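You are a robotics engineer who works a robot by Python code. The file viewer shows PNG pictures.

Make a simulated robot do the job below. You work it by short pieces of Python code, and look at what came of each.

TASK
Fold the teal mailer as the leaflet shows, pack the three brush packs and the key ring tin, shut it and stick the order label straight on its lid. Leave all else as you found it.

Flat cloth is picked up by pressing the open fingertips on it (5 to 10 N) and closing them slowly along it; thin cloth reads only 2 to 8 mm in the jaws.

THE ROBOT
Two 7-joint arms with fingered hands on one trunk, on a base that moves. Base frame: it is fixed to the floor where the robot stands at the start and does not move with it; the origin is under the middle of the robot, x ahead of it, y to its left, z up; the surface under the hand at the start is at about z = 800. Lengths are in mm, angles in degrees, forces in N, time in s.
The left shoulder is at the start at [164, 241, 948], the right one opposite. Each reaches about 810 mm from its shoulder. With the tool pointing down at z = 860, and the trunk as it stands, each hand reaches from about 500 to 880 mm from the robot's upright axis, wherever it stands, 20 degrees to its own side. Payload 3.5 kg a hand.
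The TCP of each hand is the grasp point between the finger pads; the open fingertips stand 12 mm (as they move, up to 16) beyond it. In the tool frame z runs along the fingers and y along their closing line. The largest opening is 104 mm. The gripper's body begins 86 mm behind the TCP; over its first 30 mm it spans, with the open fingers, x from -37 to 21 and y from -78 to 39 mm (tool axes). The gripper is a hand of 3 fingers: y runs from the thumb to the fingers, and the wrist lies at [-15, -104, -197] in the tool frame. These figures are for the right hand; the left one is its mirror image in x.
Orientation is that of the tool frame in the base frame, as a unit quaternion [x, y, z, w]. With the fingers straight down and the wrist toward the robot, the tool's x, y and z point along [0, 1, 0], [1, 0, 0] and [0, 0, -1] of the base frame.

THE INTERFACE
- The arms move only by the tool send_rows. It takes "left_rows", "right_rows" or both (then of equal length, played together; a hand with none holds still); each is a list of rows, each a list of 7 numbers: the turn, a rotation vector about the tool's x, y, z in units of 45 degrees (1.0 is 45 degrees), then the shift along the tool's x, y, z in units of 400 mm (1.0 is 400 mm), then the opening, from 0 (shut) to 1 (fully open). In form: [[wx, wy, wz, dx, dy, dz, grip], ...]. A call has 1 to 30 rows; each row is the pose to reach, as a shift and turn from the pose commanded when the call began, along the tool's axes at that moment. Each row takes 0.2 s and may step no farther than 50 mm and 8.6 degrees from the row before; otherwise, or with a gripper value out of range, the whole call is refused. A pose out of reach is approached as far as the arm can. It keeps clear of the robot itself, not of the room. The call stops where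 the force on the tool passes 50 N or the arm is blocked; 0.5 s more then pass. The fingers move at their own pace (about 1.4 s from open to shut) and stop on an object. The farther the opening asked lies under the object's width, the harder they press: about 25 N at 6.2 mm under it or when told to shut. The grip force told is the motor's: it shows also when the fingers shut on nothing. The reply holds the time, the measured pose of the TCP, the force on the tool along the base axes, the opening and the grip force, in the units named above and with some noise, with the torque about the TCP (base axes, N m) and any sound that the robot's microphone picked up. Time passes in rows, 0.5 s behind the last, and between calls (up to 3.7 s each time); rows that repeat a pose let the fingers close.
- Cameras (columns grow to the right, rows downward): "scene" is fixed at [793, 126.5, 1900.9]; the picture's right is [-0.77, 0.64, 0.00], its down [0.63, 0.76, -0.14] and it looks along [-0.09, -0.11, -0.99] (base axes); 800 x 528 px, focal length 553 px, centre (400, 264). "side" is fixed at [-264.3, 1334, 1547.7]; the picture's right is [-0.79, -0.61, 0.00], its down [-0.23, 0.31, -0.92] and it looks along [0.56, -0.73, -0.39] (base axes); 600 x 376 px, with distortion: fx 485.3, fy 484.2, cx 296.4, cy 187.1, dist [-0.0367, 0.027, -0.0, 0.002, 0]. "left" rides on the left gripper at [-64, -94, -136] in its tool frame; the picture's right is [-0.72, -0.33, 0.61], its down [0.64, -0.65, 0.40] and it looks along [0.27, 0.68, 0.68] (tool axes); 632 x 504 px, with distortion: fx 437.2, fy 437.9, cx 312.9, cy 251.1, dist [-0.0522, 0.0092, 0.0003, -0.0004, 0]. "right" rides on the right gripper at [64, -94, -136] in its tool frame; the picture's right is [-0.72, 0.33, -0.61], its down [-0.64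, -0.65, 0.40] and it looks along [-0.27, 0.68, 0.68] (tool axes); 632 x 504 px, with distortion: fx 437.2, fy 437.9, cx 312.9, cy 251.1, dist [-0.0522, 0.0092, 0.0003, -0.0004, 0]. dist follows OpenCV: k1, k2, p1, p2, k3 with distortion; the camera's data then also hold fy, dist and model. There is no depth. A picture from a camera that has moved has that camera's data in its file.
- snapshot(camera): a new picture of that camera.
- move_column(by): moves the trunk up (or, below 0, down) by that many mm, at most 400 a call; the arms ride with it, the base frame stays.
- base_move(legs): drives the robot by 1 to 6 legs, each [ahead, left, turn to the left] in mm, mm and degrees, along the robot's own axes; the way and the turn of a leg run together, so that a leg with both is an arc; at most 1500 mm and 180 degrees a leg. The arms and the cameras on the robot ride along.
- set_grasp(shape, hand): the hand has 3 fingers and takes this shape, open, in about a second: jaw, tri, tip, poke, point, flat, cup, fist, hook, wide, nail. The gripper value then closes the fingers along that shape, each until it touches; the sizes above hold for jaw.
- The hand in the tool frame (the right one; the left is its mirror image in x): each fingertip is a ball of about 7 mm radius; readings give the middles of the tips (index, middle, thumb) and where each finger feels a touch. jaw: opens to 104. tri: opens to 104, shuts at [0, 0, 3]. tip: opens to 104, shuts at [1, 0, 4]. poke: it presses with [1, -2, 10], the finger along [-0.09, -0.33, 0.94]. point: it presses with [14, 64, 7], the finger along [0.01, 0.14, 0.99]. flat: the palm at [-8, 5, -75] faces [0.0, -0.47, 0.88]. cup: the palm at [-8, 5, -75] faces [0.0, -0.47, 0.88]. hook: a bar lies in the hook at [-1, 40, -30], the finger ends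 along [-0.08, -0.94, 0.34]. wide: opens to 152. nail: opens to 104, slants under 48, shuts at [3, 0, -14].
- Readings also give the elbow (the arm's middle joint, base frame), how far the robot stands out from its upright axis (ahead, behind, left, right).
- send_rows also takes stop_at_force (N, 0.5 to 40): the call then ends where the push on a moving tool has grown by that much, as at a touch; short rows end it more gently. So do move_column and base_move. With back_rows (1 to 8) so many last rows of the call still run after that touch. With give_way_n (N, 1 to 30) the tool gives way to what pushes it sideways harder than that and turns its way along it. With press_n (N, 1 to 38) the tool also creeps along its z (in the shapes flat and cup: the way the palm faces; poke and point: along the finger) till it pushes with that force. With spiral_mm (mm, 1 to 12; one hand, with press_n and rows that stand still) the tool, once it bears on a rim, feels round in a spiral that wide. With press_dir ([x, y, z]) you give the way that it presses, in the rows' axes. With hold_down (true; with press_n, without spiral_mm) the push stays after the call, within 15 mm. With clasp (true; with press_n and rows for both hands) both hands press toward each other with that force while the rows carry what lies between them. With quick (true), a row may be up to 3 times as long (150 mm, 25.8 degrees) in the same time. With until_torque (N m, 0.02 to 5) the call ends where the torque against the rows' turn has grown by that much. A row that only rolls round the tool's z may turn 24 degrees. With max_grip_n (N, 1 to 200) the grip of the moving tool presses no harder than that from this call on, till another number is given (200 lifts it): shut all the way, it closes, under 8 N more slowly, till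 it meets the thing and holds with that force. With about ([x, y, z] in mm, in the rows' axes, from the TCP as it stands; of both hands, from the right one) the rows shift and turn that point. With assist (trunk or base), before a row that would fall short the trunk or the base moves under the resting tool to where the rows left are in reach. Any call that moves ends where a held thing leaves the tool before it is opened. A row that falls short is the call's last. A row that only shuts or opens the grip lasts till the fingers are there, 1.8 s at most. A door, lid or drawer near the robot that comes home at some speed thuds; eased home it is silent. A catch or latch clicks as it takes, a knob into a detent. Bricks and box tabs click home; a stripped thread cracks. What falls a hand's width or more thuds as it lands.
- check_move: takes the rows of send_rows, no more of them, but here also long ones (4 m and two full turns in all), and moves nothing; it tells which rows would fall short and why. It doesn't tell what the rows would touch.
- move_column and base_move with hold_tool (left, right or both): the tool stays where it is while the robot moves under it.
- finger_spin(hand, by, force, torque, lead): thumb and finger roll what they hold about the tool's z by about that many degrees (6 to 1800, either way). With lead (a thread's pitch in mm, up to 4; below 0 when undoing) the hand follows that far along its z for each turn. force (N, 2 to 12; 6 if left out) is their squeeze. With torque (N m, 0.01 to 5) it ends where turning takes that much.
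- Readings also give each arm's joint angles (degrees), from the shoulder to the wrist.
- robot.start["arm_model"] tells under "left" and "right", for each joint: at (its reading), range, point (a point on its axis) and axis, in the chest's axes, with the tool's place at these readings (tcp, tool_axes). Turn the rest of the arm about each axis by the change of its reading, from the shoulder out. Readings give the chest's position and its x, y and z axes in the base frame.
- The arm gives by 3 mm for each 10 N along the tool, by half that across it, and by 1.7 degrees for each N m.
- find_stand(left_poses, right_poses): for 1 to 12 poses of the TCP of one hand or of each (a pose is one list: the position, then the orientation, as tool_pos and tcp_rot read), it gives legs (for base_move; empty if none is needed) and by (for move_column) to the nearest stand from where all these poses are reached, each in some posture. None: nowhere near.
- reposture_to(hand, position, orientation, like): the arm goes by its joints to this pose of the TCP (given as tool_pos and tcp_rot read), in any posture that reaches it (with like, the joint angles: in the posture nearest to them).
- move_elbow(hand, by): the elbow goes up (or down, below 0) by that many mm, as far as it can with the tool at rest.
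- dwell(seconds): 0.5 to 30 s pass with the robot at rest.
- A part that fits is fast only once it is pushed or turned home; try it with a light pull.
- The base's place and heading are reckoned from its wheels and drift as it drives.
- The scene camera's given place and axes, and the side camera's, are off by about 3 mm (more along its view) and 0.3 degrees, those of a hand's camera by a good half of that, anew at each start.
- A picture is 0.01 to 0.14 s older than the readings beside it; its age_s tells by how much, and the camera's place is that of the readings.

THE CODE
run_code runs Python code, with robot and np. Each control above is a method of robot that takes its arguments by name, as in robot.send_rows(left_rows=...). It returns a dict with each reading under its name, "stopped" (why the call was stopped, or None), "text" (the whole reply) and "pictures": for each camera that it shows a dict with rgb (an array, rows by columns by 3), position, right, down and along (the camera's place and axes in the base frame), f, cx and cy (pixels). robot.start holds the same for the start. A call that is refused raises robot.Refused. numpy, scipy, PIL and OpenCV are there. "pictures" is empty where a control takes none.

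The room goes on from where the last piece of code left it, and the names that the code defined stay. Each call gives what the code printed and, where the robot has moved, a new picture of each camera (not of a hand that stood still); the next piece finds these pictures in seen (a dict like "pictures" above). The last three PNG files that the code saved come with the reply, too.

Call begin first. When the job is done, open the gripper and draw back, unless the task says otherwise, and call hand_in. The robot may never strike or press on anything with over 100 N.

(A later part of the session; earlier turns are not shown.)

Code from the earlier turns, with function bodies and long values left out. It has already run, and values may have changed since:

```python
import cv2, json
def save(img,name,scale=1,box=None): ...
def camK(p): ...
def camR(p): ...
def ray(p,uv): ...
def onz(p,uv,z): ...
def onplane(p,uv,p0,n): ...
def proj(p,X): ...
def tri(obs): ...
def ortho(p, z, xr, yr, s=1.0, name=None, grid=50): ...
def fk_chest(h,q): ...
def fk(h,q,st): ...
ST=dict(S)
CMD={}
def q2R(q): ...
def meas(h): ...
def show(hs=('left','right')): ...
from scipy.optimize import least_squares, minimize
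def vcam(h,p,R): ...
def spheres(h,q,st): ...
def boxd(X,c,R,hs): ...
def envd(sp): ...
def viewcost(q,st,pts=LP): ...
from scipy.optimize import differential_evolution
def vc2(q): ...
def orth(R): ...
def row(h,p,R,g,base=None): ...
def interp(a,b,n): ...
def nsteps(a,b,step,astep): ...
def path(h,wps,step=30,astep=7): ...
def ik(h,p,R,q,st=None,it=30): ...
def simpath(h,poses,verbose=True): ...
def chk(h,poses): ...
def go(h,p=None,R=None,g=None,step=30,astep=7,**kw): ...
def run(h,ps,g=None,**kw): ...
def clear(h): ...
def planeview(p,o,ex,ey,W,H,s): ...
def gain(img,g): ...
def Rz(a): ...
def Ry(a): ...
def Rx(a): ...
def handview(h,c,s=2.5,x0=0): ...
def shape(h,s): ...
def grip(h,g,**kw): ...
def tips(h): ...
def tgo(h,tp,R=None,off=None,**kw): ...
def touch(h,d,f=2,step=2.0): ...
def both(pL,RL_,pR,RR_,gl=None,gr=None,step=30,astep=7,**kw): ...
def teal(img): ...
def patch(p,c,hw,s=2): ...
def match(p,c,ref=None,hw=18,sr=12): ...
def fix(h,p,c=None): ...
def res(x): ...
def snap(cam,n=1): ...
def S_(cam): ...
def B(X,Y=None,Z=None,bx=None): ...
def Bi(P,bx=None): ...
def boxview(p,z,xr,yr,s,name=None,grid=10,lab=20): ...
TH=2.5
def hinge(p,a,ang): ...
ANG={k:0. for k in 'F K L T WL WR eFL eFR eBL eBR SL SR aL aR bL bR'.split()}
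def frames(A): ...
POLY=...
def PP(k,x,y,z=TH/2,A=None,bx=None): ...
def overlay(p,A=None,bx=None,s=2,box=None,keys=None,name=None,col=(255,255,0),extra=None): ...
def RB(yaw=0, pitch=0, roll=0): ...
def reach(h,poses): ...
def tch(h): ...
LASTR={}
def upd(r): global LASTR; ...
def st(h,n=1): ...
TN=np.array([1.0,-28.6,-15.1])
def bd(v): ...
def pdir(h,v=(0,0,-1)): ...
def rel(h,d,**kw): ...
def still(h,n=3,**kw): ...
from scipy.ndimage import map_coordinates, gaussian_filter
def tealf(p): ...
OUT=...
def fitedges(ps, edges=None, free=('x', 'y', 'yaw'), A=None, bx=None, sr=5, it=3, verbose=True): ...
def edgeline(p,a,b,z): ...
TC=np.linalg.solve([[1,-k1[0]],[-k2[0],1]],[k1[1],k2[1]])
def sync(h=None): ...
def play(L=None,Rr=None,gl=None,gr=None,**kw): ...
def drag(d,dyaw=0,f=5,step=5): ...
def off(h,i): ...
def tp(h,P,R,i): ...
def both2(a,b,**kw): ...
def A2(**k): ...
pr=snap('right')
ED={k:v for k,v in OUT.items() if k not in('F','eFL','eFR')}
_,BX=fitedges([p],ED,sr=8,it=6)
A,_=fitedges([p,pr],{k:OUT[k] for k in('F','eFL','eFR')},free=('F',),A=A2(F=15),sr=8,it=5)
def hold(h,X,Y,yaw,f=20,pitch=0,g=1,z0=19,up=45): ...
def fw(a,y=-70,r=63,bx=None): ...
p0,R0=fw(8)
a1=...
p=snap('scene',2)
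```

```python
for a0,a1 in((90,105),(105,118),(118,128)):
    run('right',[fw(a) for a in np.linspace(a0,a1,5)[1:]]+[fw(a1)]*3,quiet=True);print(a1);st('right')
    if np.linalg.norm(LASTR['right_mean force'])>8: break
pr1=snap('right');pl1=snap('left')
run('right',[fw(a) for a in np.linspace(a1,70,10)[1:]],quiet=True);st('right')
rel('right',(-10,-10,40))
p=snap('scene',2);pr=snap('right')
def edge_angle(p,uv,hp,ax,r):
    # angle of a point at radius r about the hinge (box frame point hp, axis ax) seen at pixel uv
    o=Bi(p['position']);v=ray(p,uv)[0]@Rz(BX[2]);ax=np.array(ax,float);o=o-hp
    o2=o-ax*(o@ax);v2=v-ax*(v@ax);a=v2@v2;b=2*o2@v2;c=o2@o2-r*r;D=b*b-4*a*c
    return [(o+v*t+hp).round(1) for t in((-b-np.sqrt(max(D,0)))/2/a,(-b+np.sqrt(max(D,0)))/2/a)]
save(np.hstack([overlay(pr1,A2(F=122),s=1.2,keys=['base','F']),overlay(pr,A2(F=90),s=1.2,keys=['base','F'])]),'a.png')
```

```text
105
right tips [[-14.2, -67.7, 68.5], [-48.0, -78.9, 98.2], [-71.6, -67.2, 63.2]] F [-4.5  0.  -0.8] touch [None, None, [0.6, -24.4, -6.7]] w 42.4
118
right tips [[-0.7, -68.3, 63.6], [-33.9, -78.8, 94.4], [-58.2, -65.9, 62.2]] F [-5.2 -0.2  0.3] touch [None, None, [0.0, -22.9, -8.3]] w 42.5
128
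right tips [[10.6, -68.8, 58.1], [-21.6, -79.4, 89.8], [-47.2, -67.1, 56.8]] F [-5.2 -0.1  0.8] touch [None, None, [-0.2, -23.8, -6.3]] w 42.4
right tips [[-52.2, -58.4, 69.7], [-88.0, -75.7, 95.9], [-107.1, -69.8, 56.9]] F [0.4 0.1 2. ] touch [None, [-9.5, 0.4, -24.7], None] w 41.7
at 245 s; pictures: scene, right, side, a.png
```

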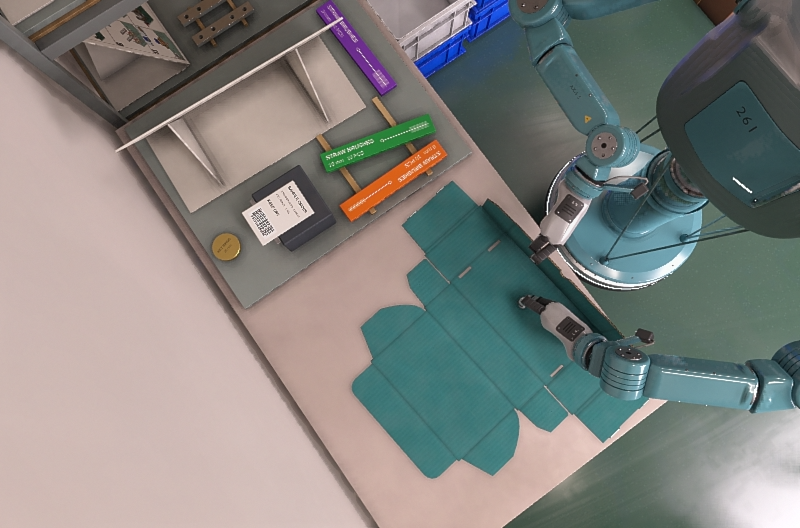

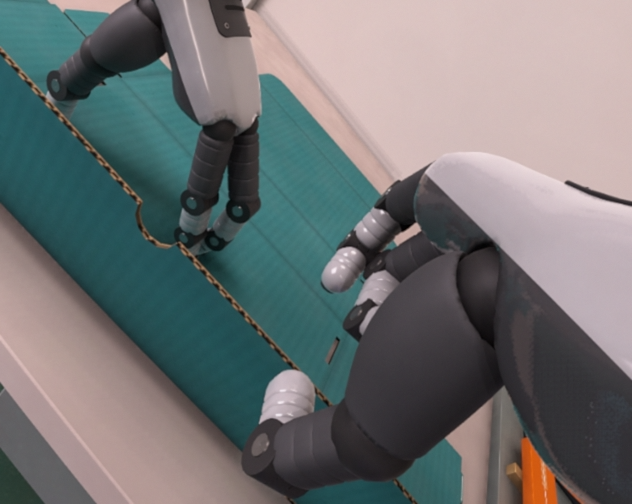

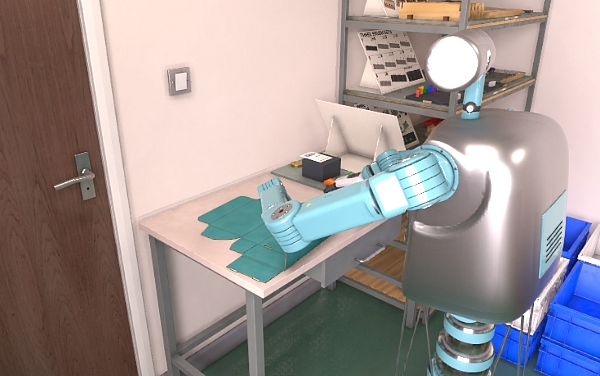

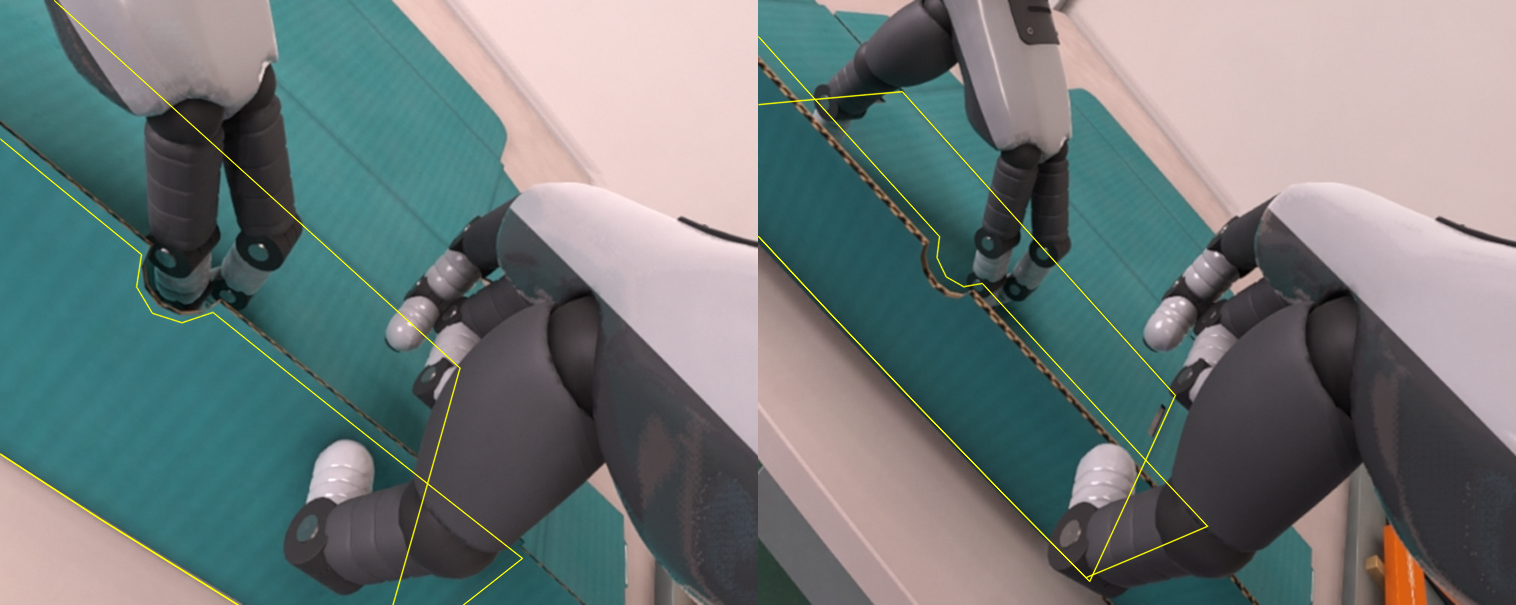

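```python
def fitpts(obs,free,A=None,bx=None):
    # obs: (pic,panel,(x,y) or ((x,y),(x,y)),uv)
    A=dict(A or ANG);bx=np.array(BX if bx is None else bx,float)
    def setp(x):
        a=dict(A);b=bx.copy()
        for k,v in zip(free,x):
            if k in('x','y','yaw'): b[('x','y','yaw').index(k)]+=v
            else: a[k]+=v
        return a,b
    def rs(x):
        a,b=setp(x);out=[]
        for p,k,g,uv in obs:
            if np.ndim(g)==1: out+=list(proj(p,PP(k,*g,A=a,bx=b))-uv)
            else:
                P,Q=PP(k,*g[0],A=a,bx=b),PP(k,*g[1],A=a,bx=b);n=np.cross(P-p['position'],Q-p['position']);n/=np.linalg.norm(n)
                out.append(ray(p,uv)[0]@n*p['f'])
        return np.r_[out,x*0.003]
    o=least_squares(rs,np.zeros(len(free)));a,b=setp(o.x)
    print({k:round(a[k],1) for k in free if k in a},b.round(1),'res',o.fun[:-len(free)].round(1));return a,b
FT=((-149.5,-100),(-149.5,100))
fitpts([(pr,'F',FT,(137,202)),(pr,'F',FT,(250,317)),(pr,'F',FT,(40,93))],['F'],A2(F=88))
fitpts([(pr1,'F',FT,(60/1.2,172/1.2)),(pr1,'F',FT,(320/1.2,380/1.2))],['F'],A2(F=122))
def fw(a,y=-70,r=63,bx=None):
    R=RB(0,0);return (PP('F',-76.5-r,y,-7.5,A2(F=a))-R@TN,R)
p0,R0=fw(80,r=64)
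run('right',path('right',[(p0+[0,0,35],R0),(p0+[0,0,2],R0)],step=12),quiet=True)
run('right',[fw(a) for a in np.linspace(85,134,12)]+[fw(134)]*3,quiet=True);st('right')
pr1=snap('right')
run('right',[fw(a,r=64) for a in np.linspace(134,84,10)[1:]],quiet=True);st('right')
rel('right',(0,0,45));pr=snap('right')
save(np.hstack([overlay(pr1,A2(F=130),s=1.2,keys=['base','F']),overlay(pr,A2(F=90),s=1.2,keys=['base','F'])]),'a.png')
```

```text
{'F': np.float64(84.8)} [555.5 225.6   2.3] res [-2.2  2.7 -0.6]
{'F': np.float64(130.3)} [555.5 225.6   2.3] res [-1.5  1.5]
right tips [[16.5, -69.8, 53.4], [-16.2, -78.5, 86.3], [-41.0, -69.6, 54.6]] F [-4.3  0.1  1.3] touch [None, None, [-2.6, -24.3, -7.4]] w 42.5
right tips [[-36.5, -69.3, 62.8], [-69.2, -77.9, 95.7], [-94.0, -69.0, 64.0]] F [0.3 0.4 0.2] touch None w 41.4
at 256 s; pictures: scene, right, side, a.png
```

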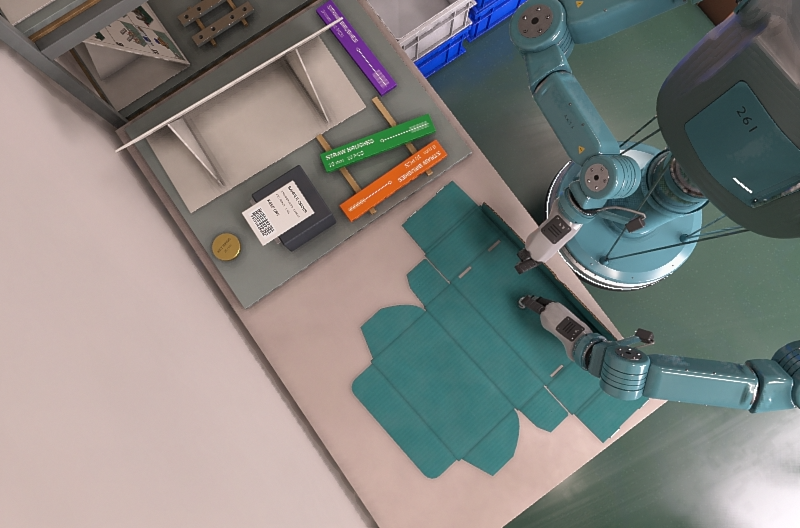

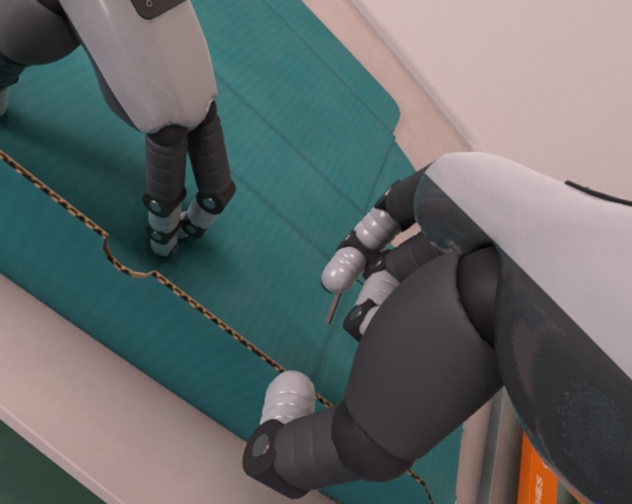

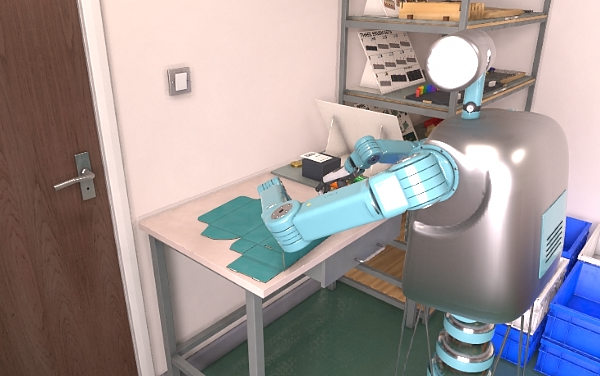

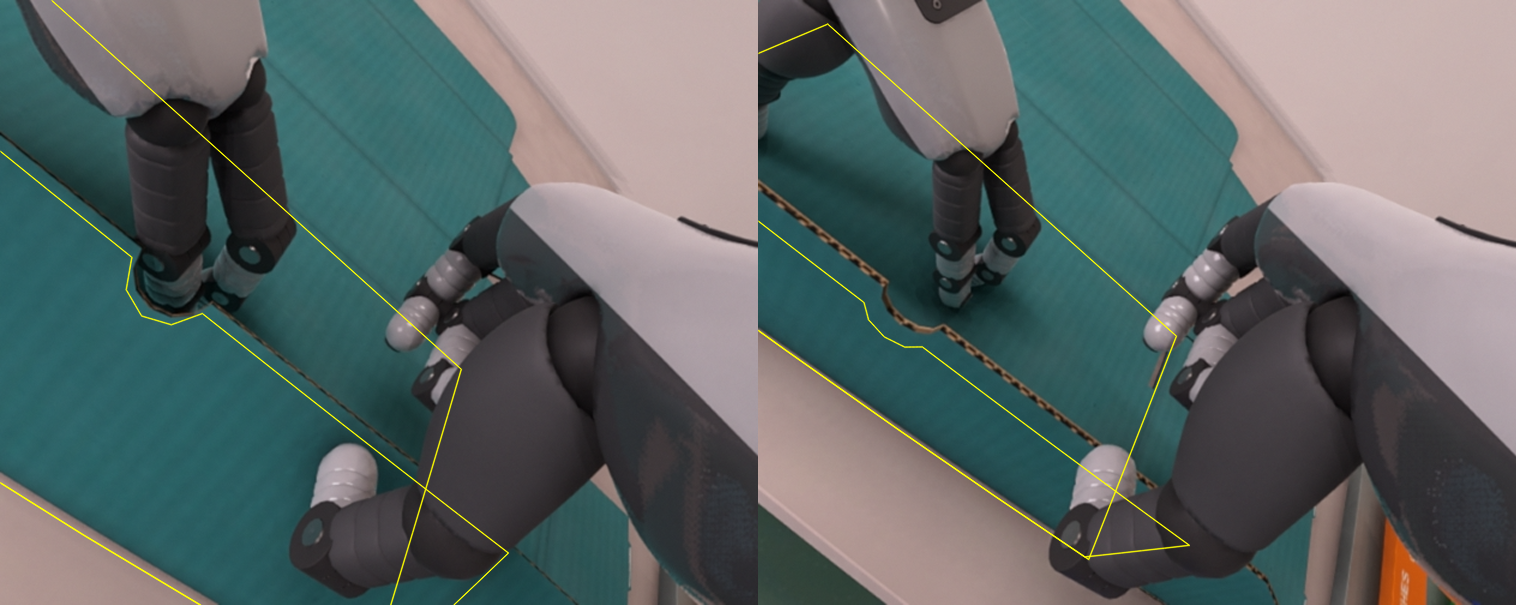

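```python
def edgefit(p,k,g,key,A=None,rng=25,n=40):
    # find the dark/brown cut edge of a panel by scanning its hinge angle
    A=dict(A or ANG);f=p['rgb'].astype(np.float32);br=np.clip(f[...,0]-f[...,2],0,40)*(f[...,0]<190)*(f[...,1]>f[...,2]+3);br=gaussian_filter(br,1.0)
    t=np.linspace(0,1,n)[:,None];sc=[];an=A[key]+np.arange(-rng,rng,0.25)
    for a in an:
        AA=dict(A);AA[key]=a;P=PP(k,*g[0],A=AA)*(1-t)+PP(k,*g[1],A=AA)*t;uv=proj(p,P)
        sc.append(map_coordinates(br,[uv[:,1],uv[:,0]],order=1).mean())
    return an[np.argmax(sc)],round(float(max(sc)),1)
print(edgefit(pr,'F',FT,'F',A2(F=95)))
IN=np.array([1.0,27.8,-14.1])
def bw(a,y=-70,r=64):
    R=RB(0,0);return (PP('F',-76.5-r,y,TH+7.5,A2(F=a))-R@IN,R)
p0,R0=bw(108)
run('right',path('right',[(p0+[0,0,35],R0),(p0,R0)],step=12),quiet=True)
for tgt in (82,):
    run('right',[bw(a) for a in np.linspace(105,tgt,6)]+[bw(tgt)]*3,quiet=True);st('right')
    print(edgefit(snap('right'),'F',FT,'F',A2(F=tgt)))
    run('right',[bw(a) for a in np.linspace(tgt,105,5)],quiet=True);st('right')
    print(edgefit(snap('right'),'F',FT,'F',A2(F=90)))
upd(robot.dwell(seconds=15));print(edgefit(snap('right'),'F',FT,'F',A2(F=90)))
```

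```text
(np.float64(98.25), 18.7)
right tips [[-77.7, -68.3, 64.6], [-110.3, -78.5, 99.2], [-135.2, -68.0, 65.8]] F [-0.  -0.3  0.6] touch None w 41.4
(np.float64(82.0), 21.4)
right tips [[-49.3, -70.6, 63.2], [-80.3, -80.5, 97.4], [-106.8, -70.2, 64.2]] F [-0.2  0.2  4.2] touch [None, [-11.0, 14.3, -24.3], None] w 41.7
(np.float64(102.75), 16.8)
(np.float64(103.0), 16.3)
at 280 s; pictures: scene, right, side
```

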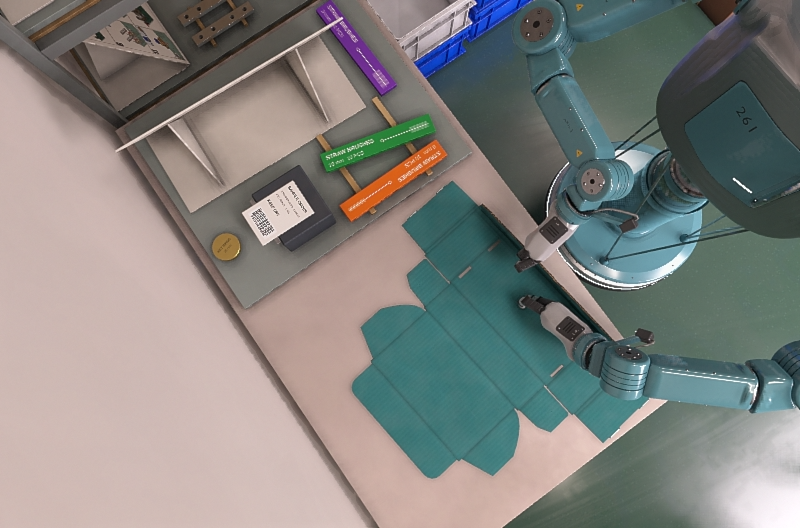

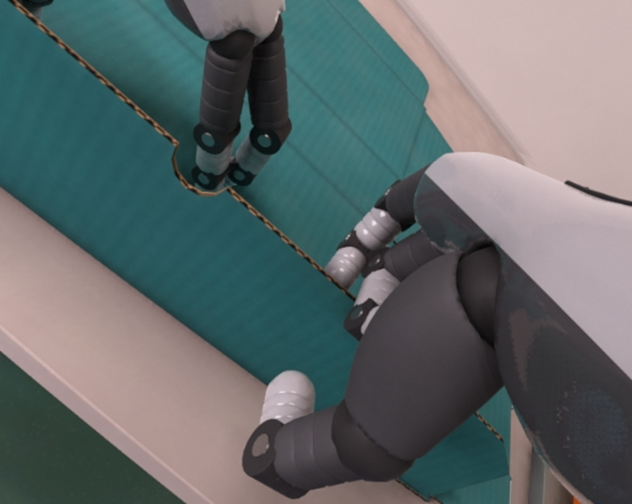

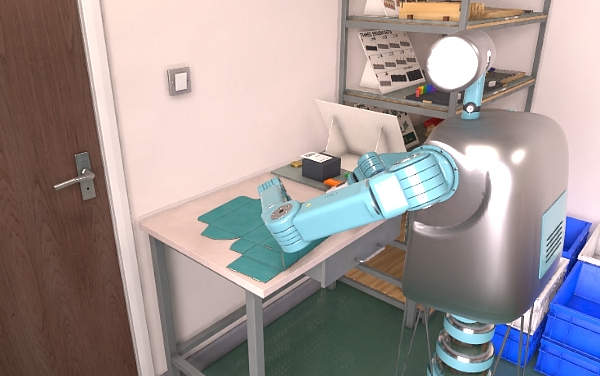

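```python
rel('right',(0,0,30),step=6);st('right')
print(edgefit(snap('right'),'F',FT,'F',A2(F=95)))
upd(robot.dwell(seconds=10));print(edgefit(snap('right'),'F',FT,'F',A2(F=95)))
```

```text
right tips [[-48.5, -71.3, 90.1], [-80.9, -81.4, 123.0], [-106.0, -70.8, 91.3]] F [-0.1 -0.5 -0.9] touch None w 41.7
(np.float64(98.75), 21.7)
(np.float64(98.5), 22.0)
at 294 s; pictures: scene, right, side
```

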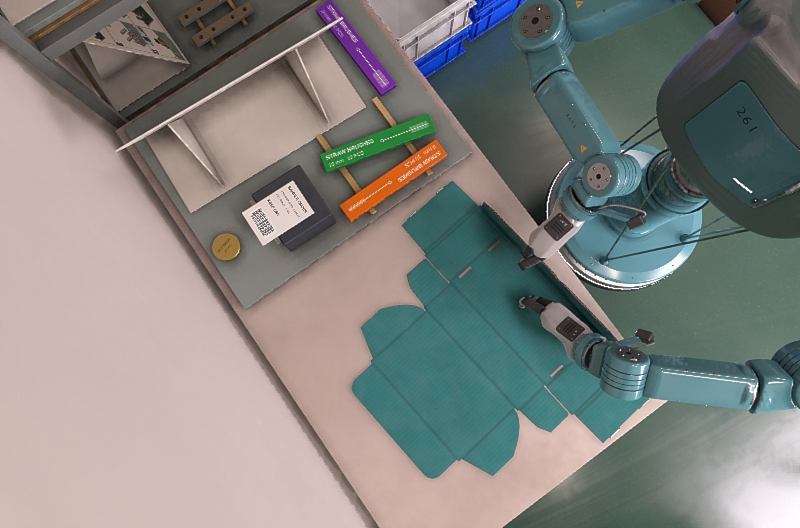

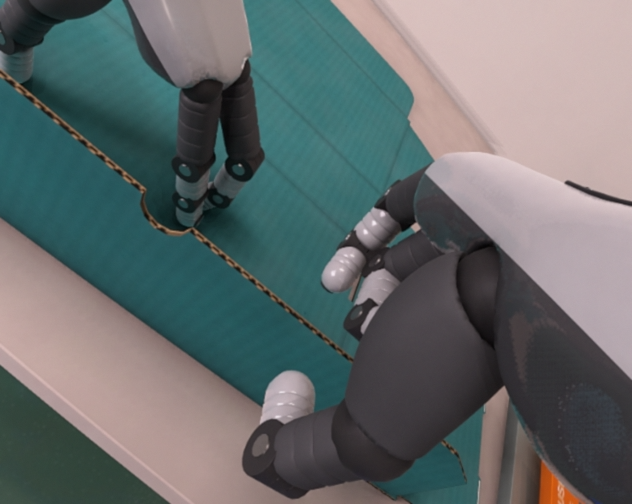

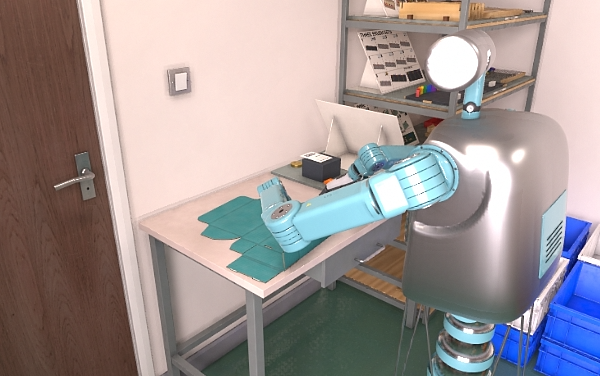

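```python
shape('right','jaw');grip('right',0.6);print(ST['right_fingertips'])
IJ=off('right',0)
def bw(a,y=-70,r=60):
    R=RB(0,0);return (PP('F',-76.5-r,y,TH+7.5,A2(F=a))-R@IJ,R)
p0,R0=bw(106)
run('right',path('right',[(p0+[0,0,35],R0),(p0,R0)],step=12),quiet=True)
for tgt in (74,68,62,56):
    run('right',[bw(a) for a in np.linspace(103,tgt,7)]+[bw(tgt)]*3,quiet=True);st('right')
    print(edgefit(snap('right'),'F',FT,'F',A2(F=tgt)))
    run('right',[bw(a) for a in np.linspace(tgt,104,6)],quiet=True)
    a,_=edgefit(snap('right'),'F',FT,'F',A2(F=90));print('free',a,_)
    if a<93: break
ANG['F']=float(a)
rel('right',(0,0,40))
```

```text
[[6.3, 37.5, 4.9], [-11.2, 37.1, 3.7], [0.0, -35.8, 3.4]]
right tips [[-84.1, -70.9, 61.7], [-82.6, -87.7, 62.2], [-161.1, -77.8, 63.4]] F [ 1.7 -0.3 -0.3] touch [[6.1, 32.0, 5.8], [-11.3, 32.5, 6.3], None] w 62.8
(np.float64(77.25), 26.2)
free 86.0 23.7
at 306 s; pictures: scene, right, side
```

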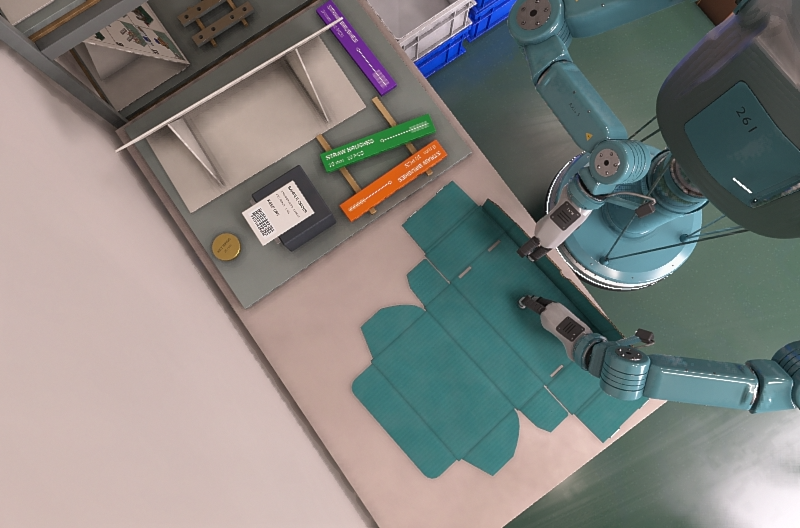

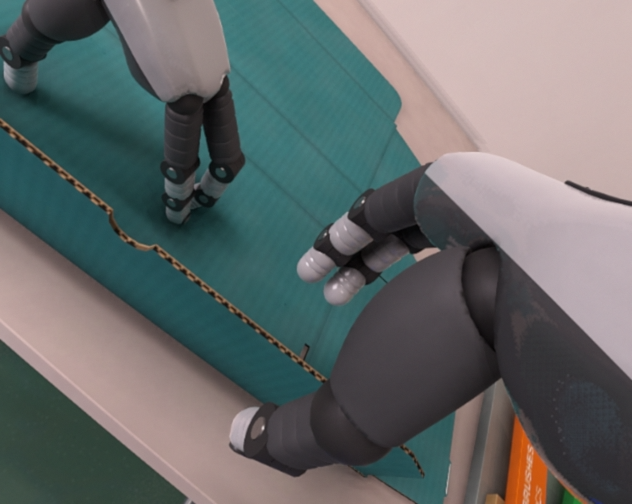

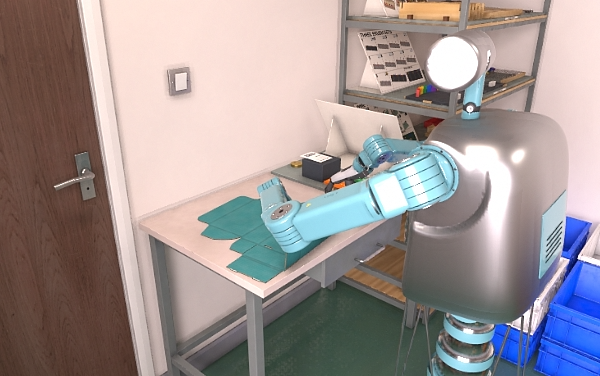

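```python
def chest(z,rb=None):
    rb=rb or ST['robot x, y, heading'];zz=[905,955.6,1104.7,1127,1189.5,1300]
    d=np.interp(z,zz,[172,148.7,83.8,73.7,50.2,15]);t=np.interp(z,zz,[28,23.9,12.86,11.5,8.07,2.5])
    R=Rz(rb[2])@Ry(t);return {'chest axes':R.T,'chest position':np.array([rb[0],rb[1],z])+Rz(rb[2])@[d,0,0]}
def flatR(d,n):
    d=bd(d);d/=np.linalg.norm(d);n=bd(n);n=n-d*(n@d);n/=np.linalg.norm(n)
    dt=np.array([0,.75,.66]);dt/=np.linalg.norm(dt);nt=np.array([0,-dt[2],dt[1]])
    return np.c_[d,n,np.cross(d,n)]@np.c_[dt,nt,np.cross(dt,nt)].T
def track(h,poses,st_,q=None,step=40,astep=12,p0=None,pr=True):
    q=np.array(q if q is not None else ST[h+'_joint angles']);cur=p0 or fk(h,q,st_)[:2];cur=(cur[0],orth(cur[1]));out=[]
    for P in poses:
        em=0
        for p,R in interp(cur,P,nsteps(cur,P,step,astep)):
            q,e=ik(h,p,R,q,st_,it=12);em=max(em,e)
        cur=P;out.append(q)
        if pr: print(h,'err',round(e),'max',round(em),np.round(q).astype(int).tolist(),'elb',np.round(fk(h,q,st_)[2][3]).astype(int).tolist())
    return out
MF=np.array([10,102.9,-15.5])
def push_pose(th,r,Y,slant=0,back=0,roll=None):
    t=np.radians(th);n=np.array([-np.sin(t),0,np.cos(t)]);e=np.array([np.cos(t),0,np.sin(t)])
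    tr=np.radians(th if roll is None else roll)
    R=flatR(np.array([0,-1,-np.tan(np.radians(slant))])+n*np.tan(np.radians(back)),[-np.sin(tr),0,np.cos(tr)])
    return (B(np.array([76.5,Y,TH/2])+e*r-n*9)-R@MF,R)
BX0=BX.copy();BX=np.array([527,279,-4.08])
for z in (1060,1000):
    print(z);s_=chest(z)
    track('left',[(B(0,200,200),RB(-60,10)),push_pose(60,150,200,10),push_pose(15,80,200,12,roll=20),push_pose(15,80,100,12,roll=20),push_pose(45,140,80,5),push_pose(90,150,80,0,8),push_pose(135,150,80,0,8)],s_)
    track('right',[(B(-76,90,120),RB(10,0)),(B(-76,90,55),RB(0,0)),(B(0,30,14),RB(85,0)),(B(0,-245,14),RB(20,0))],s_)
BX=BX0
```

```text
1060
left err 0 max 0 [89, 65, -43, 105, 108, -77, -20] elb [297, 742, 1031]
left err 42 max 42 [96, 34, -79, 11, 164, -115, 21] elb [408, 615, 1015]
left err 51 max 51 [86, 33, -74, 11, 164, -106, 54] elb [399, 611, 969]
left err 23 max 40 [86, 24, -75, 11, 164, -102, 53] elb [415, 564, 963]
left err 29 max 29 [91, 22, -70, 11, 163, -105, 35] elb [423, 556, 986]
left err 0 max 22 [89, 35, -72, 39, 163, -108, -6] elb [398, 622, 984]
left err 0 max 0 [73, 61, -65, 87, 152, -81, -47] elb [299, 728, 972]
right err 0 max 0 [96, -15, -70, 97, 41, -113, 82] elb [393, 92, 1012]
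right err 0 max 0 [89, -16, -78, 94, 35, -114, 92] elb [383, 99, 977]
right err 0 max 0 [88, 10, -73, 85, 80, -65, -16] elb [392, -37, 967]
right err 0 max 0 [76, 56, -64, 127, 50, -74, 48] elb [261, -240, 970]
1000
left err 0 max 0 [101, 63, -39, 105, 111, -86, -14] elb [331, 736, 989]
left err 23 max 23 [106, 39, -76, 20, 164, -115, 29] elb [424, 635, 977]
left err 25 max 25 [96, 34, -74, 11, 164, -112, 59] elb [429, 613, 932]
left err 0 max 14 [93, 32, -73, 28, 164, -99, 61] elb [431, 604, 921]
left err 4 max 4 [101, 22, -70, 11, 164, -110, 40] elb [454, 555, 953]
left err 0 max 0 [91, 44, -60, 59, 161, -100, 6] elb [399, 662, 928]
left err 0 max 0 [73, 66, -52, 97, 151, -81, -36] elb [303, 742, 920]
right err 0 max 0 [113, -16, -68, 97, 55, -115, 88] elb [419, 95, 1017]
right err 0 max 0 [108, -17, -77, 97, 52, -115, 101] elb [418, 102, 989]
right err 0 max 0 [98, 11, -71, 92, 83, -70, -8] elb [424, -46, 938]
right err 0 max 0 [91, 59, -64, 133, 60, -81, 52] elb [288, -250, 946]
at 306 s; pictures: none, as the robot has not moved
```

```python
def TB(u,v,yaw): return np.r_[TC+Rz(-4.08)[:2,:2]@[u,v],yaw-4.08]
def tuv(P): return (np.array(P)[:2]-TC)@Rz(-4.08)[:2,:2]
BX0=BX.copy();BX=TB(115,-262,42);print(BX)
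for z in (1130,1070):
    print(z);s_=chest(z)
    track('left',[(B(150,300,200),RB(-80,10)),push_pose(80,150,250,10),push_pose(0,160,230,0,roll=20),push_pose(0,160,172,0,roll=15),push_pose(15,140,80,-3,roll=20),push_pose(45,140,80,0),push_pose(90,140,80,0,8),push_pose(135,140,80,0,8)],s_)
    track('right',[(B(-76,-30,120),RB(-30,0)),(B(-76,-30,55),RB(0,0)),(B(0,0,60),RB(40,0)),(B(0,30,14),RB(85,0)),(B(0,-245,14),RB(10,0))],s_)
BX=BX0
```

```text
[551.4 270.   37.9]
1130
left err 0 max 0 [67, 96, -48, 115, 113, -51, -23] elb [130, 789, 1146]
left err 0 max 0 [127, 112, -135, 115, 164, -51, 0] elb [50, 780, 1067]
left err 128 max 128 [138, 110, -147, 100, 164, -42, 58] elb [67, 780, 1054]
left err 145 max 145 [135, 101, -147, 105, 164, -30, 69] elb [105, 788, 1084]
left err 0 max 154 [35, 40, -27, 58, 164, -63, 41] elb [237, 662, 916]
left err 0 max 0 [27, 49, -22, 84, 157, -48, 30] elb [200, 703, 935]
left err 0 max 0 [18, 54, -17, 105, 141, -47, 3] elb [170, 722, 945]
left err 0 max 0 [6, 59, -23, 126, 108, -24, -15] elb [134, 738, 957]
right err 0 max 0 [77, 19, -65, 112, 38, -99, 63] elb [342, -82, 1016]
right err 0 max 0 [71, 27, -68, 108, 47, -73, 32] elb [315, -122, 994]
right err 0 max 0 [80, 11, -69, 73, 81, -66, -27] elb [357, -41, 1026]
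right err 0 max 0 [83, -13, -67, 27, 96, -86, -92] elb [358, 83, 1048]
right err 0 max 0 [85, 8, -63, 23, 88, -57, -49] elb [367, -27, 1054]
1070
left err 0 max 0 [76, 98, -42, 116, 117, -61, -19] elb [140, 788, 1096]
left err 0 max 0 [118, 117, -113, 122, 164, -53, 9] elb [41, 773, 1028]
left err 86 max 86 [149, 117, -147, 99, 164, -50, 59] elb [78, 767, 964]
left err 106 max 106 [146, 109, -147, 106, 164, -37, 68] elb [105, 780, 993]
left err 125 max 125 [146, 96, -147, 116, 164, -20, 71] elb [153, 787, 1034]
left err 84 max 112 [150, 97, -147, 121, 164, -21, 47] elb [154, 787, 1034]
left err 50 max 78 [148, 95, -147, 129, 164, -25, -1] elb [161, 787, 1040]
left err 0 max 42 [35, 81, -50, 138, 143, -6, -37] elb [191, 778, 1006]
right err 0 max 0 [86, 16, -59, 117, 44, -110, 65] elb [381, -72, 980]
right err 0 max 0 [77, 26, -60, 116, 51, -85, 34] elb [349, -119, 944]
right err 0 max 0 [84, 11, -60, 84, 76, -76, -19] elb [383, -45, 967]
right err 0 max 0 [86, -4, -61, 53, 92, -91, -74] elb [390, 35, 978]
right err 0 max 0 [86, 19, -55, 53, 75, -67, -29] elb [376, -88, 981]
at 306 s; pictures: none, as the robot has not moved
```

```python
rel('left',(0,0,100),step=15)
go('left',B(20,330,200),RB(-70,10),quiet=True)
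r=upd(robot.move_column(by=-70,hold_tool='both'));print(r['stopped'],ST['chest position']);sync()
_,BX=fitedges([snap('scene',2)],ED,sr=5,it=3)
ANG['F']=88
go('right',B(-77,-30,110),RB(0,0),g=0.35,quiet=True);go('right',B(-77,-30,55),step=12,quiet=True)
grip('right',0,max_grip_n=20);still('right',3);st('right');print(ST['right_grasp_force'])
def carry(h,bx1,step=10,astep=2.5,lift=0,**kw):
    global BX
    bx0=BX.copy();n=int(max(np.linalg.norm(bx1[:2]-bx0[:2])/step,abs(bx1[2]-bx0[2])/astep))+1
    p,R=CMD[h];pl=Bi(p);ps=[]
    for t in np.arange(1,n+1)/n:
        b=bx0+(bx1-bx0)*t;ps.append((B(pl,bx=b)+[0,0,lift*min(1,4*t,4*(1-t))],Rz(b[2]-bx0[2])@R))
    r=run(h,ps,quiet=True,**kw);BX=np.array(bx1,float);return r
carry('right',TB(115,-262,42));st('right');show()
p=snap('scene',2)
ED2={k:OUT[k] for k in('T','WR','eBL','eBR','bR','WL')}
_,BX=fitedges([p],ED2,sr=8,it=6)
overlay(p,box=(330,150,750,520),s=2,name='a.png');
```

```text
off left 8.6 2.5
None [74.0, 250.0, 1121.3]
fit {'x': 0.7, 'y': 0.8, 'yaw': 0.3} bx [556.22, 226.41, 2.56] n 204 med 0.26
right tips [[-76.5, -27.8, 51.0], [-76.2, -40.4, 51.1], [-88.2, -30.6, 53.0]] F [ 0.2  0.5 -0.1] touch [[2.2, -0.5, 3.4], [-10.6, -1.5, 4.1], [-0.7, -4.3, 1.7]] w 0.0
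19.5
right tips [[-74.4, -29.0, 53.3], [-76.4, -42.9, 53.2], [-86.4, -30.6, 53.4]] F [-0.3 -0.3 -0.1] touch [[3.2, 0.7, 2.3], [-10.7, -2.8, 2.6], [-2.0, -2.4, 1.9]] w 0.0
left p [561.8, 554.6, 1001.9] F [-0.5, -0.6, 0.3] w 99.1 gF 0.0 q [79, 65, -46, 86, 112, -79, -45] elb [270, 747, 1078]
right p [508.7, 197.6, 856.8] F [-0.1, -0.4, -0.1] w 0.0 gF 20.1 q [76, 29, -72, 111, 49, -72, 36] elb [322, -131, 1002]
fit {'x': -16.4, 'y': 33.4, 'yaw': 1.7} bx [535.06, 303.33, 39.58] n 38 med 1.9
at 324 s; pictures: scene, right, left, side, a.png
```

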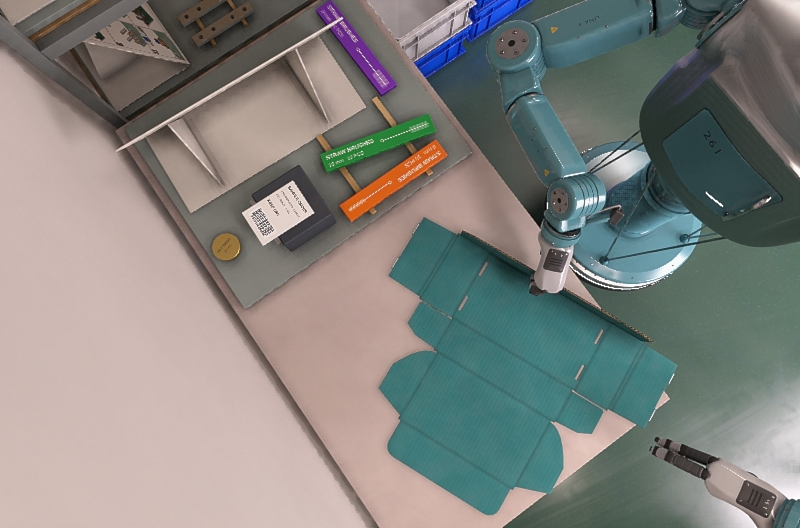

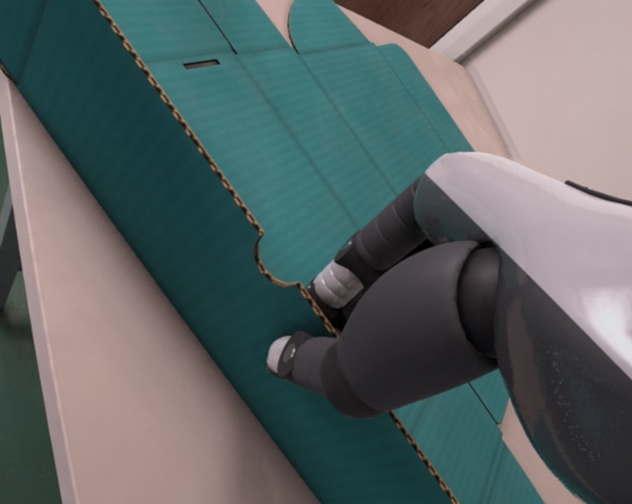

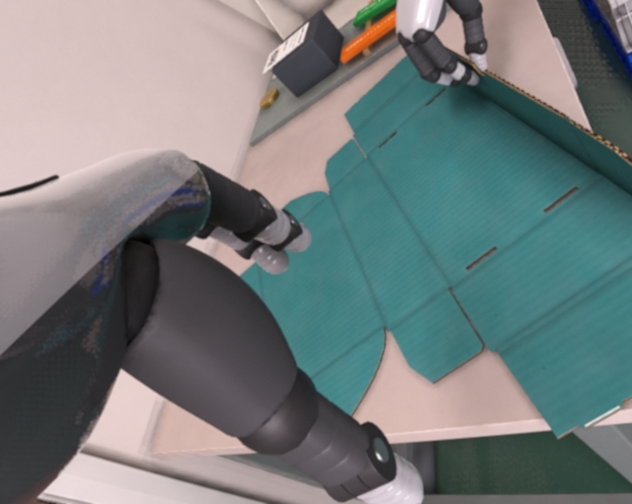

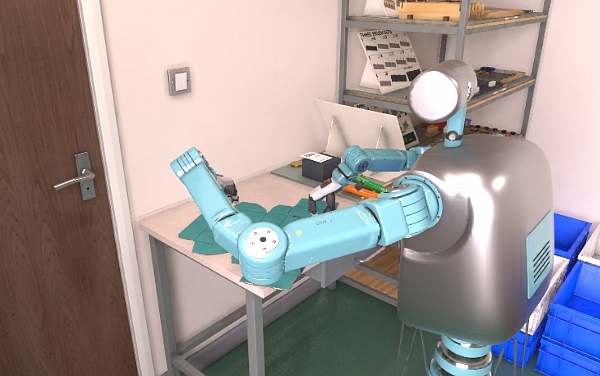

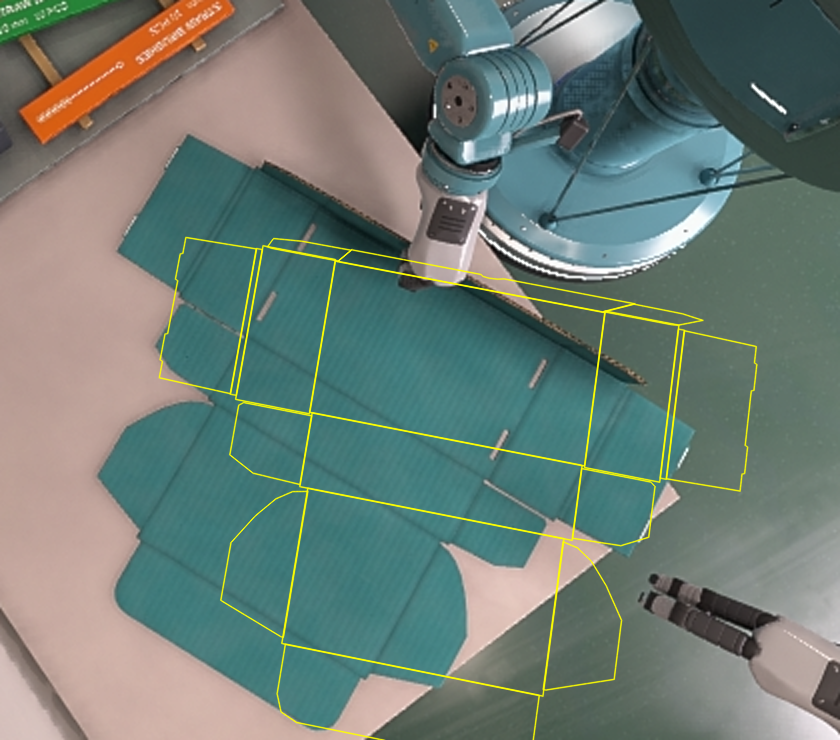

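```python
SL={'FR':(-40.5,-131),'BR':(40.5,-131),'FL':(-40.5,131),'BL':(40.5,131)}
def initslots(p,**k):
    global BX
    _,BX=fitpts([(p,'base',SL[n],np.array(uv,float)) for n,uv in k.items()],['x','y','yaw'])
def rendermask(p,A,bx,keys=None):
    m=np.zeros(p['rgb'].shape[:2],np.uint8);T=frames(A)
    for k in (keys or POLY):
        P=np.array(POLY[k],float);uv=proj(p,B((np.c_[P,np.full(len(P),TH/2),np.ones(len(P))]@T[k].T)[:,:3],bx=bx))
        cv2.fillPoly(m,[(uv*16).astype(np.int32)],1,cv2.LINE_8,4)
    return m
def coarse(p,A=None,rng=(40,40,25)):
    global BX
    A=A or ANG;f=p['rgb'].astype(np.float32)
    card=(f[...,1]-f[...,0]>25)&(np.abs(f[...,1]-f[...,2])<9);table=(f[...,0]-f[...,1]>8)&(f[...,0]>120)
    W=gaussian_filter(card.astype(np.float32)-table,1.5)
    o=differential_evolution(lambda x:-(rendermask(p,A,BX+x)*W).sum(),[(-r,r) for r in rng],seed=0,maxiter=30,popsize=10,polish=False,tol=1e-4)
    BX=BX+o.x;print('coarse',BX.round(1))
initslots(p,FR=(483,269),BR=(463,303),FL=(599,336),BL=(580,372))
_,BX=fitedges([p],ED2,sr=5,it=3)
tgt=TB(115,-262,42)
pc=B(Bi(CMD['right'][0]),bx=tgt)
go('right',pc,Rz(tgt[2]-BX[2])@CMD['right'][1],step=5,astep=2,quiet=True);st('right');show('right')
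p=snap('scene',2);BX=(BX+tgt)/2;coarse(p);_,BX=fitedges([p],ED2,sr=5,it=3)
overlay(p,box=(330,150,750,528),s=2,name='a.png');
```

```text
{} [563.4 251.9  19.8] res [ 0.5  0.   0.6  0.5 -0.4 -0.1 -0.6 -0.4]
fit {'x': 1.0, 'y': -0.4, 'yaw': -0.4} bx [564.44, 251.52, 19.45] n 169 med 0.25
right tips [[-63.1, -23.1, 53.7], [-53.1, -36.5, 52.3], [-67.3, -38.0, 54.4]] F [-0.3  0.3 -1. ] touch [[5.7, 0.5, 2.7], [-11.3, -0.2, 4.4], [-2.8, -3.6, 1.7]] w 0.0
right p [514.5, 202.5, 857.2] F [-0.4, 0.2, -1.0] w 0.0 gF 20.4 q [78, 29, -71, 103, 65, -64, 9] elb [324, -131, 1010]
coarse [530.6 279.   53.6]
fit {'x': 1.6, 'y': -4.0, 'yaw': 0.3} bx [532.17, 275.03, 53.95] n 99 med 0.26
at 326 s; pictures: scene, right, side, a.png
```

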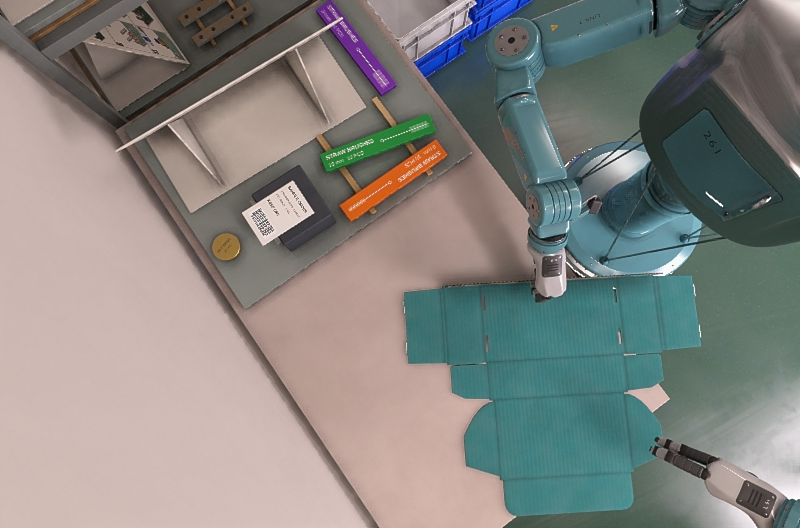

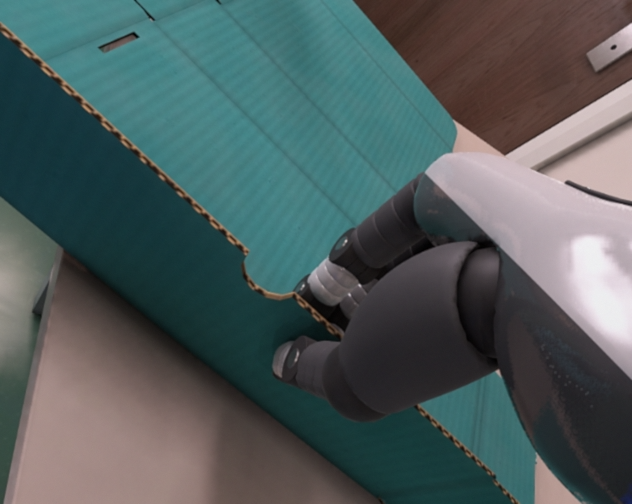

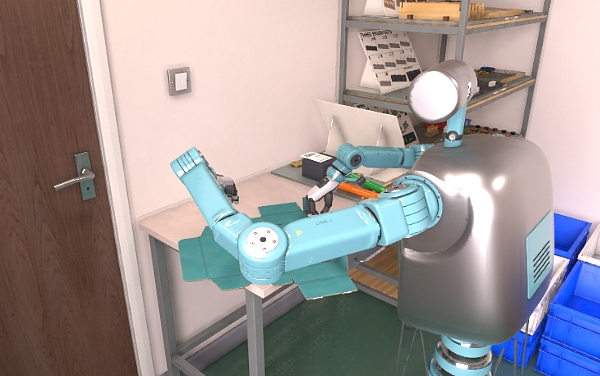

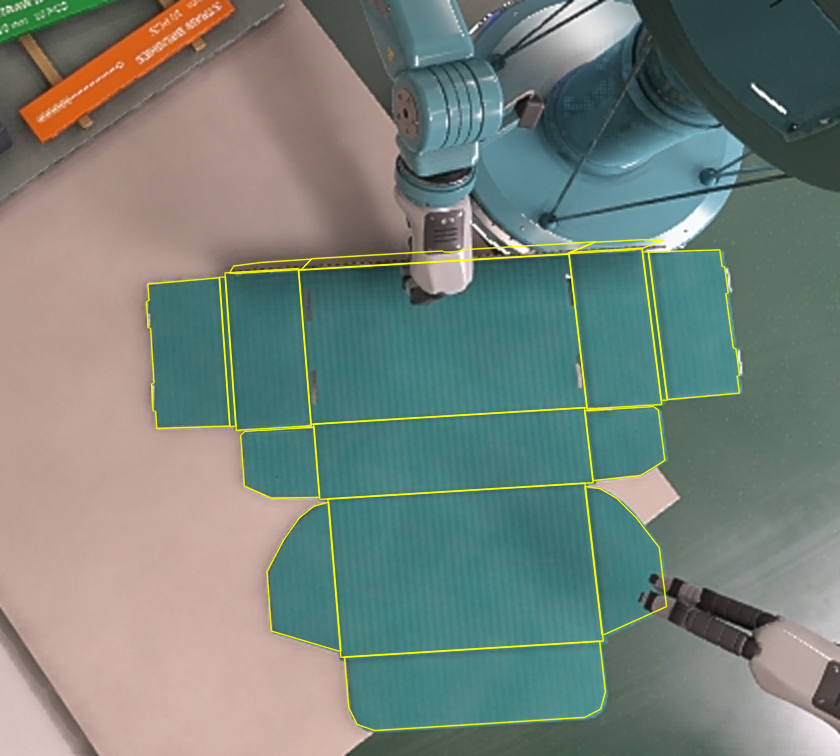

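```python
grip('right',0.5,max_grip_n=200);rel('right',(0,0,50),step=12)
r=upd(robot.move_column(by=-40,hold_tool='both'));print(r['stopped'],ST['chest position']);sync()
p=snap('scene',2);_,BX=fitedges([p],ED2,sr=5,it=3)
hold('right',-14,45,-15,20,pitch=-1,g=0.75,up=100)
shape('left','flat')
seq=[push_pose(85,150,260,15),push_pose(35,190,290,15,roll=40),push_pose(-9,190,260,15,roll=15),push_pose(-9,190,105,15,roll=15),push_pose(15,175,90,12,roll=20),push_pose(45,150,80,8,5),push_pose(90,140,80,5,10),push_pose(135,140,80,5,10)]
track('left',seq,ST);print(chk('left',seq))
```

```text
None [89.6, 248.5, 1078.8]
fit {'x': -0.2, 'y': 0.3, 'yaw': -0.0} bx [531.94, 275.33, 53.92] n 100 med 0.26
right tips [[33.8, 37.3, 10.4], [27.6, 21.5, 11.1], [-57.3, 54.9, 10.4]] F [-1.7 -0.6 15.8] touch [None, [-8.7, 45.0, 11.4], [3.7, -52.9, 11.1]] w 76.1
left err 33 max 33 [107, 143, -112, 144, 157, -46, 5] elb [-87, 703, 1054]
left err 0 max 9 [116, 135, -114, 121, 164, -51, 44] elb [-49, 730, 1023]
left err 0 max 0 [144, 134, -147, 101, 157, -50, 56] elb [4, 724, 929]
left err 68 max 68 [170, 147, -147, 114, 104, -51, 104] elb [58, 669, 842]
left err 57 max 61 [170, 143, -147, 122, 104, -45, 108] elb [64, 686, 854]
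left err 49 max 53 [170, 146, -147, 131, 106, -47, 85] elb [60, 675, 846]
left err 51 max 51 [170, 147, -147, 144, 100, -57, 53] elb [58, 669, 842]
left err 118 max 118 [159, 147, -147, 144, 102, -60, 3] elb [16, 672, 860]
left hand would fall short: row 1, 2, 4, 5, 6, 7, 8 (row 1: joint 4, 5 at its end (1 is at the shoulder); short by 51.0 mm and 19.0 degrees; the last pose is in reach with the trunk moved by 100.0 mm; with assist the robot looks for a place from which the rows are in reach)
left fingertips at the last pose, as now bent (base frame): [[441.0, 303.0, 922.0], [458.0, 310.0, 906.0], [390.0, 309.0, 952.0]]
at 336 s; pictures: scene, right, left, side
```

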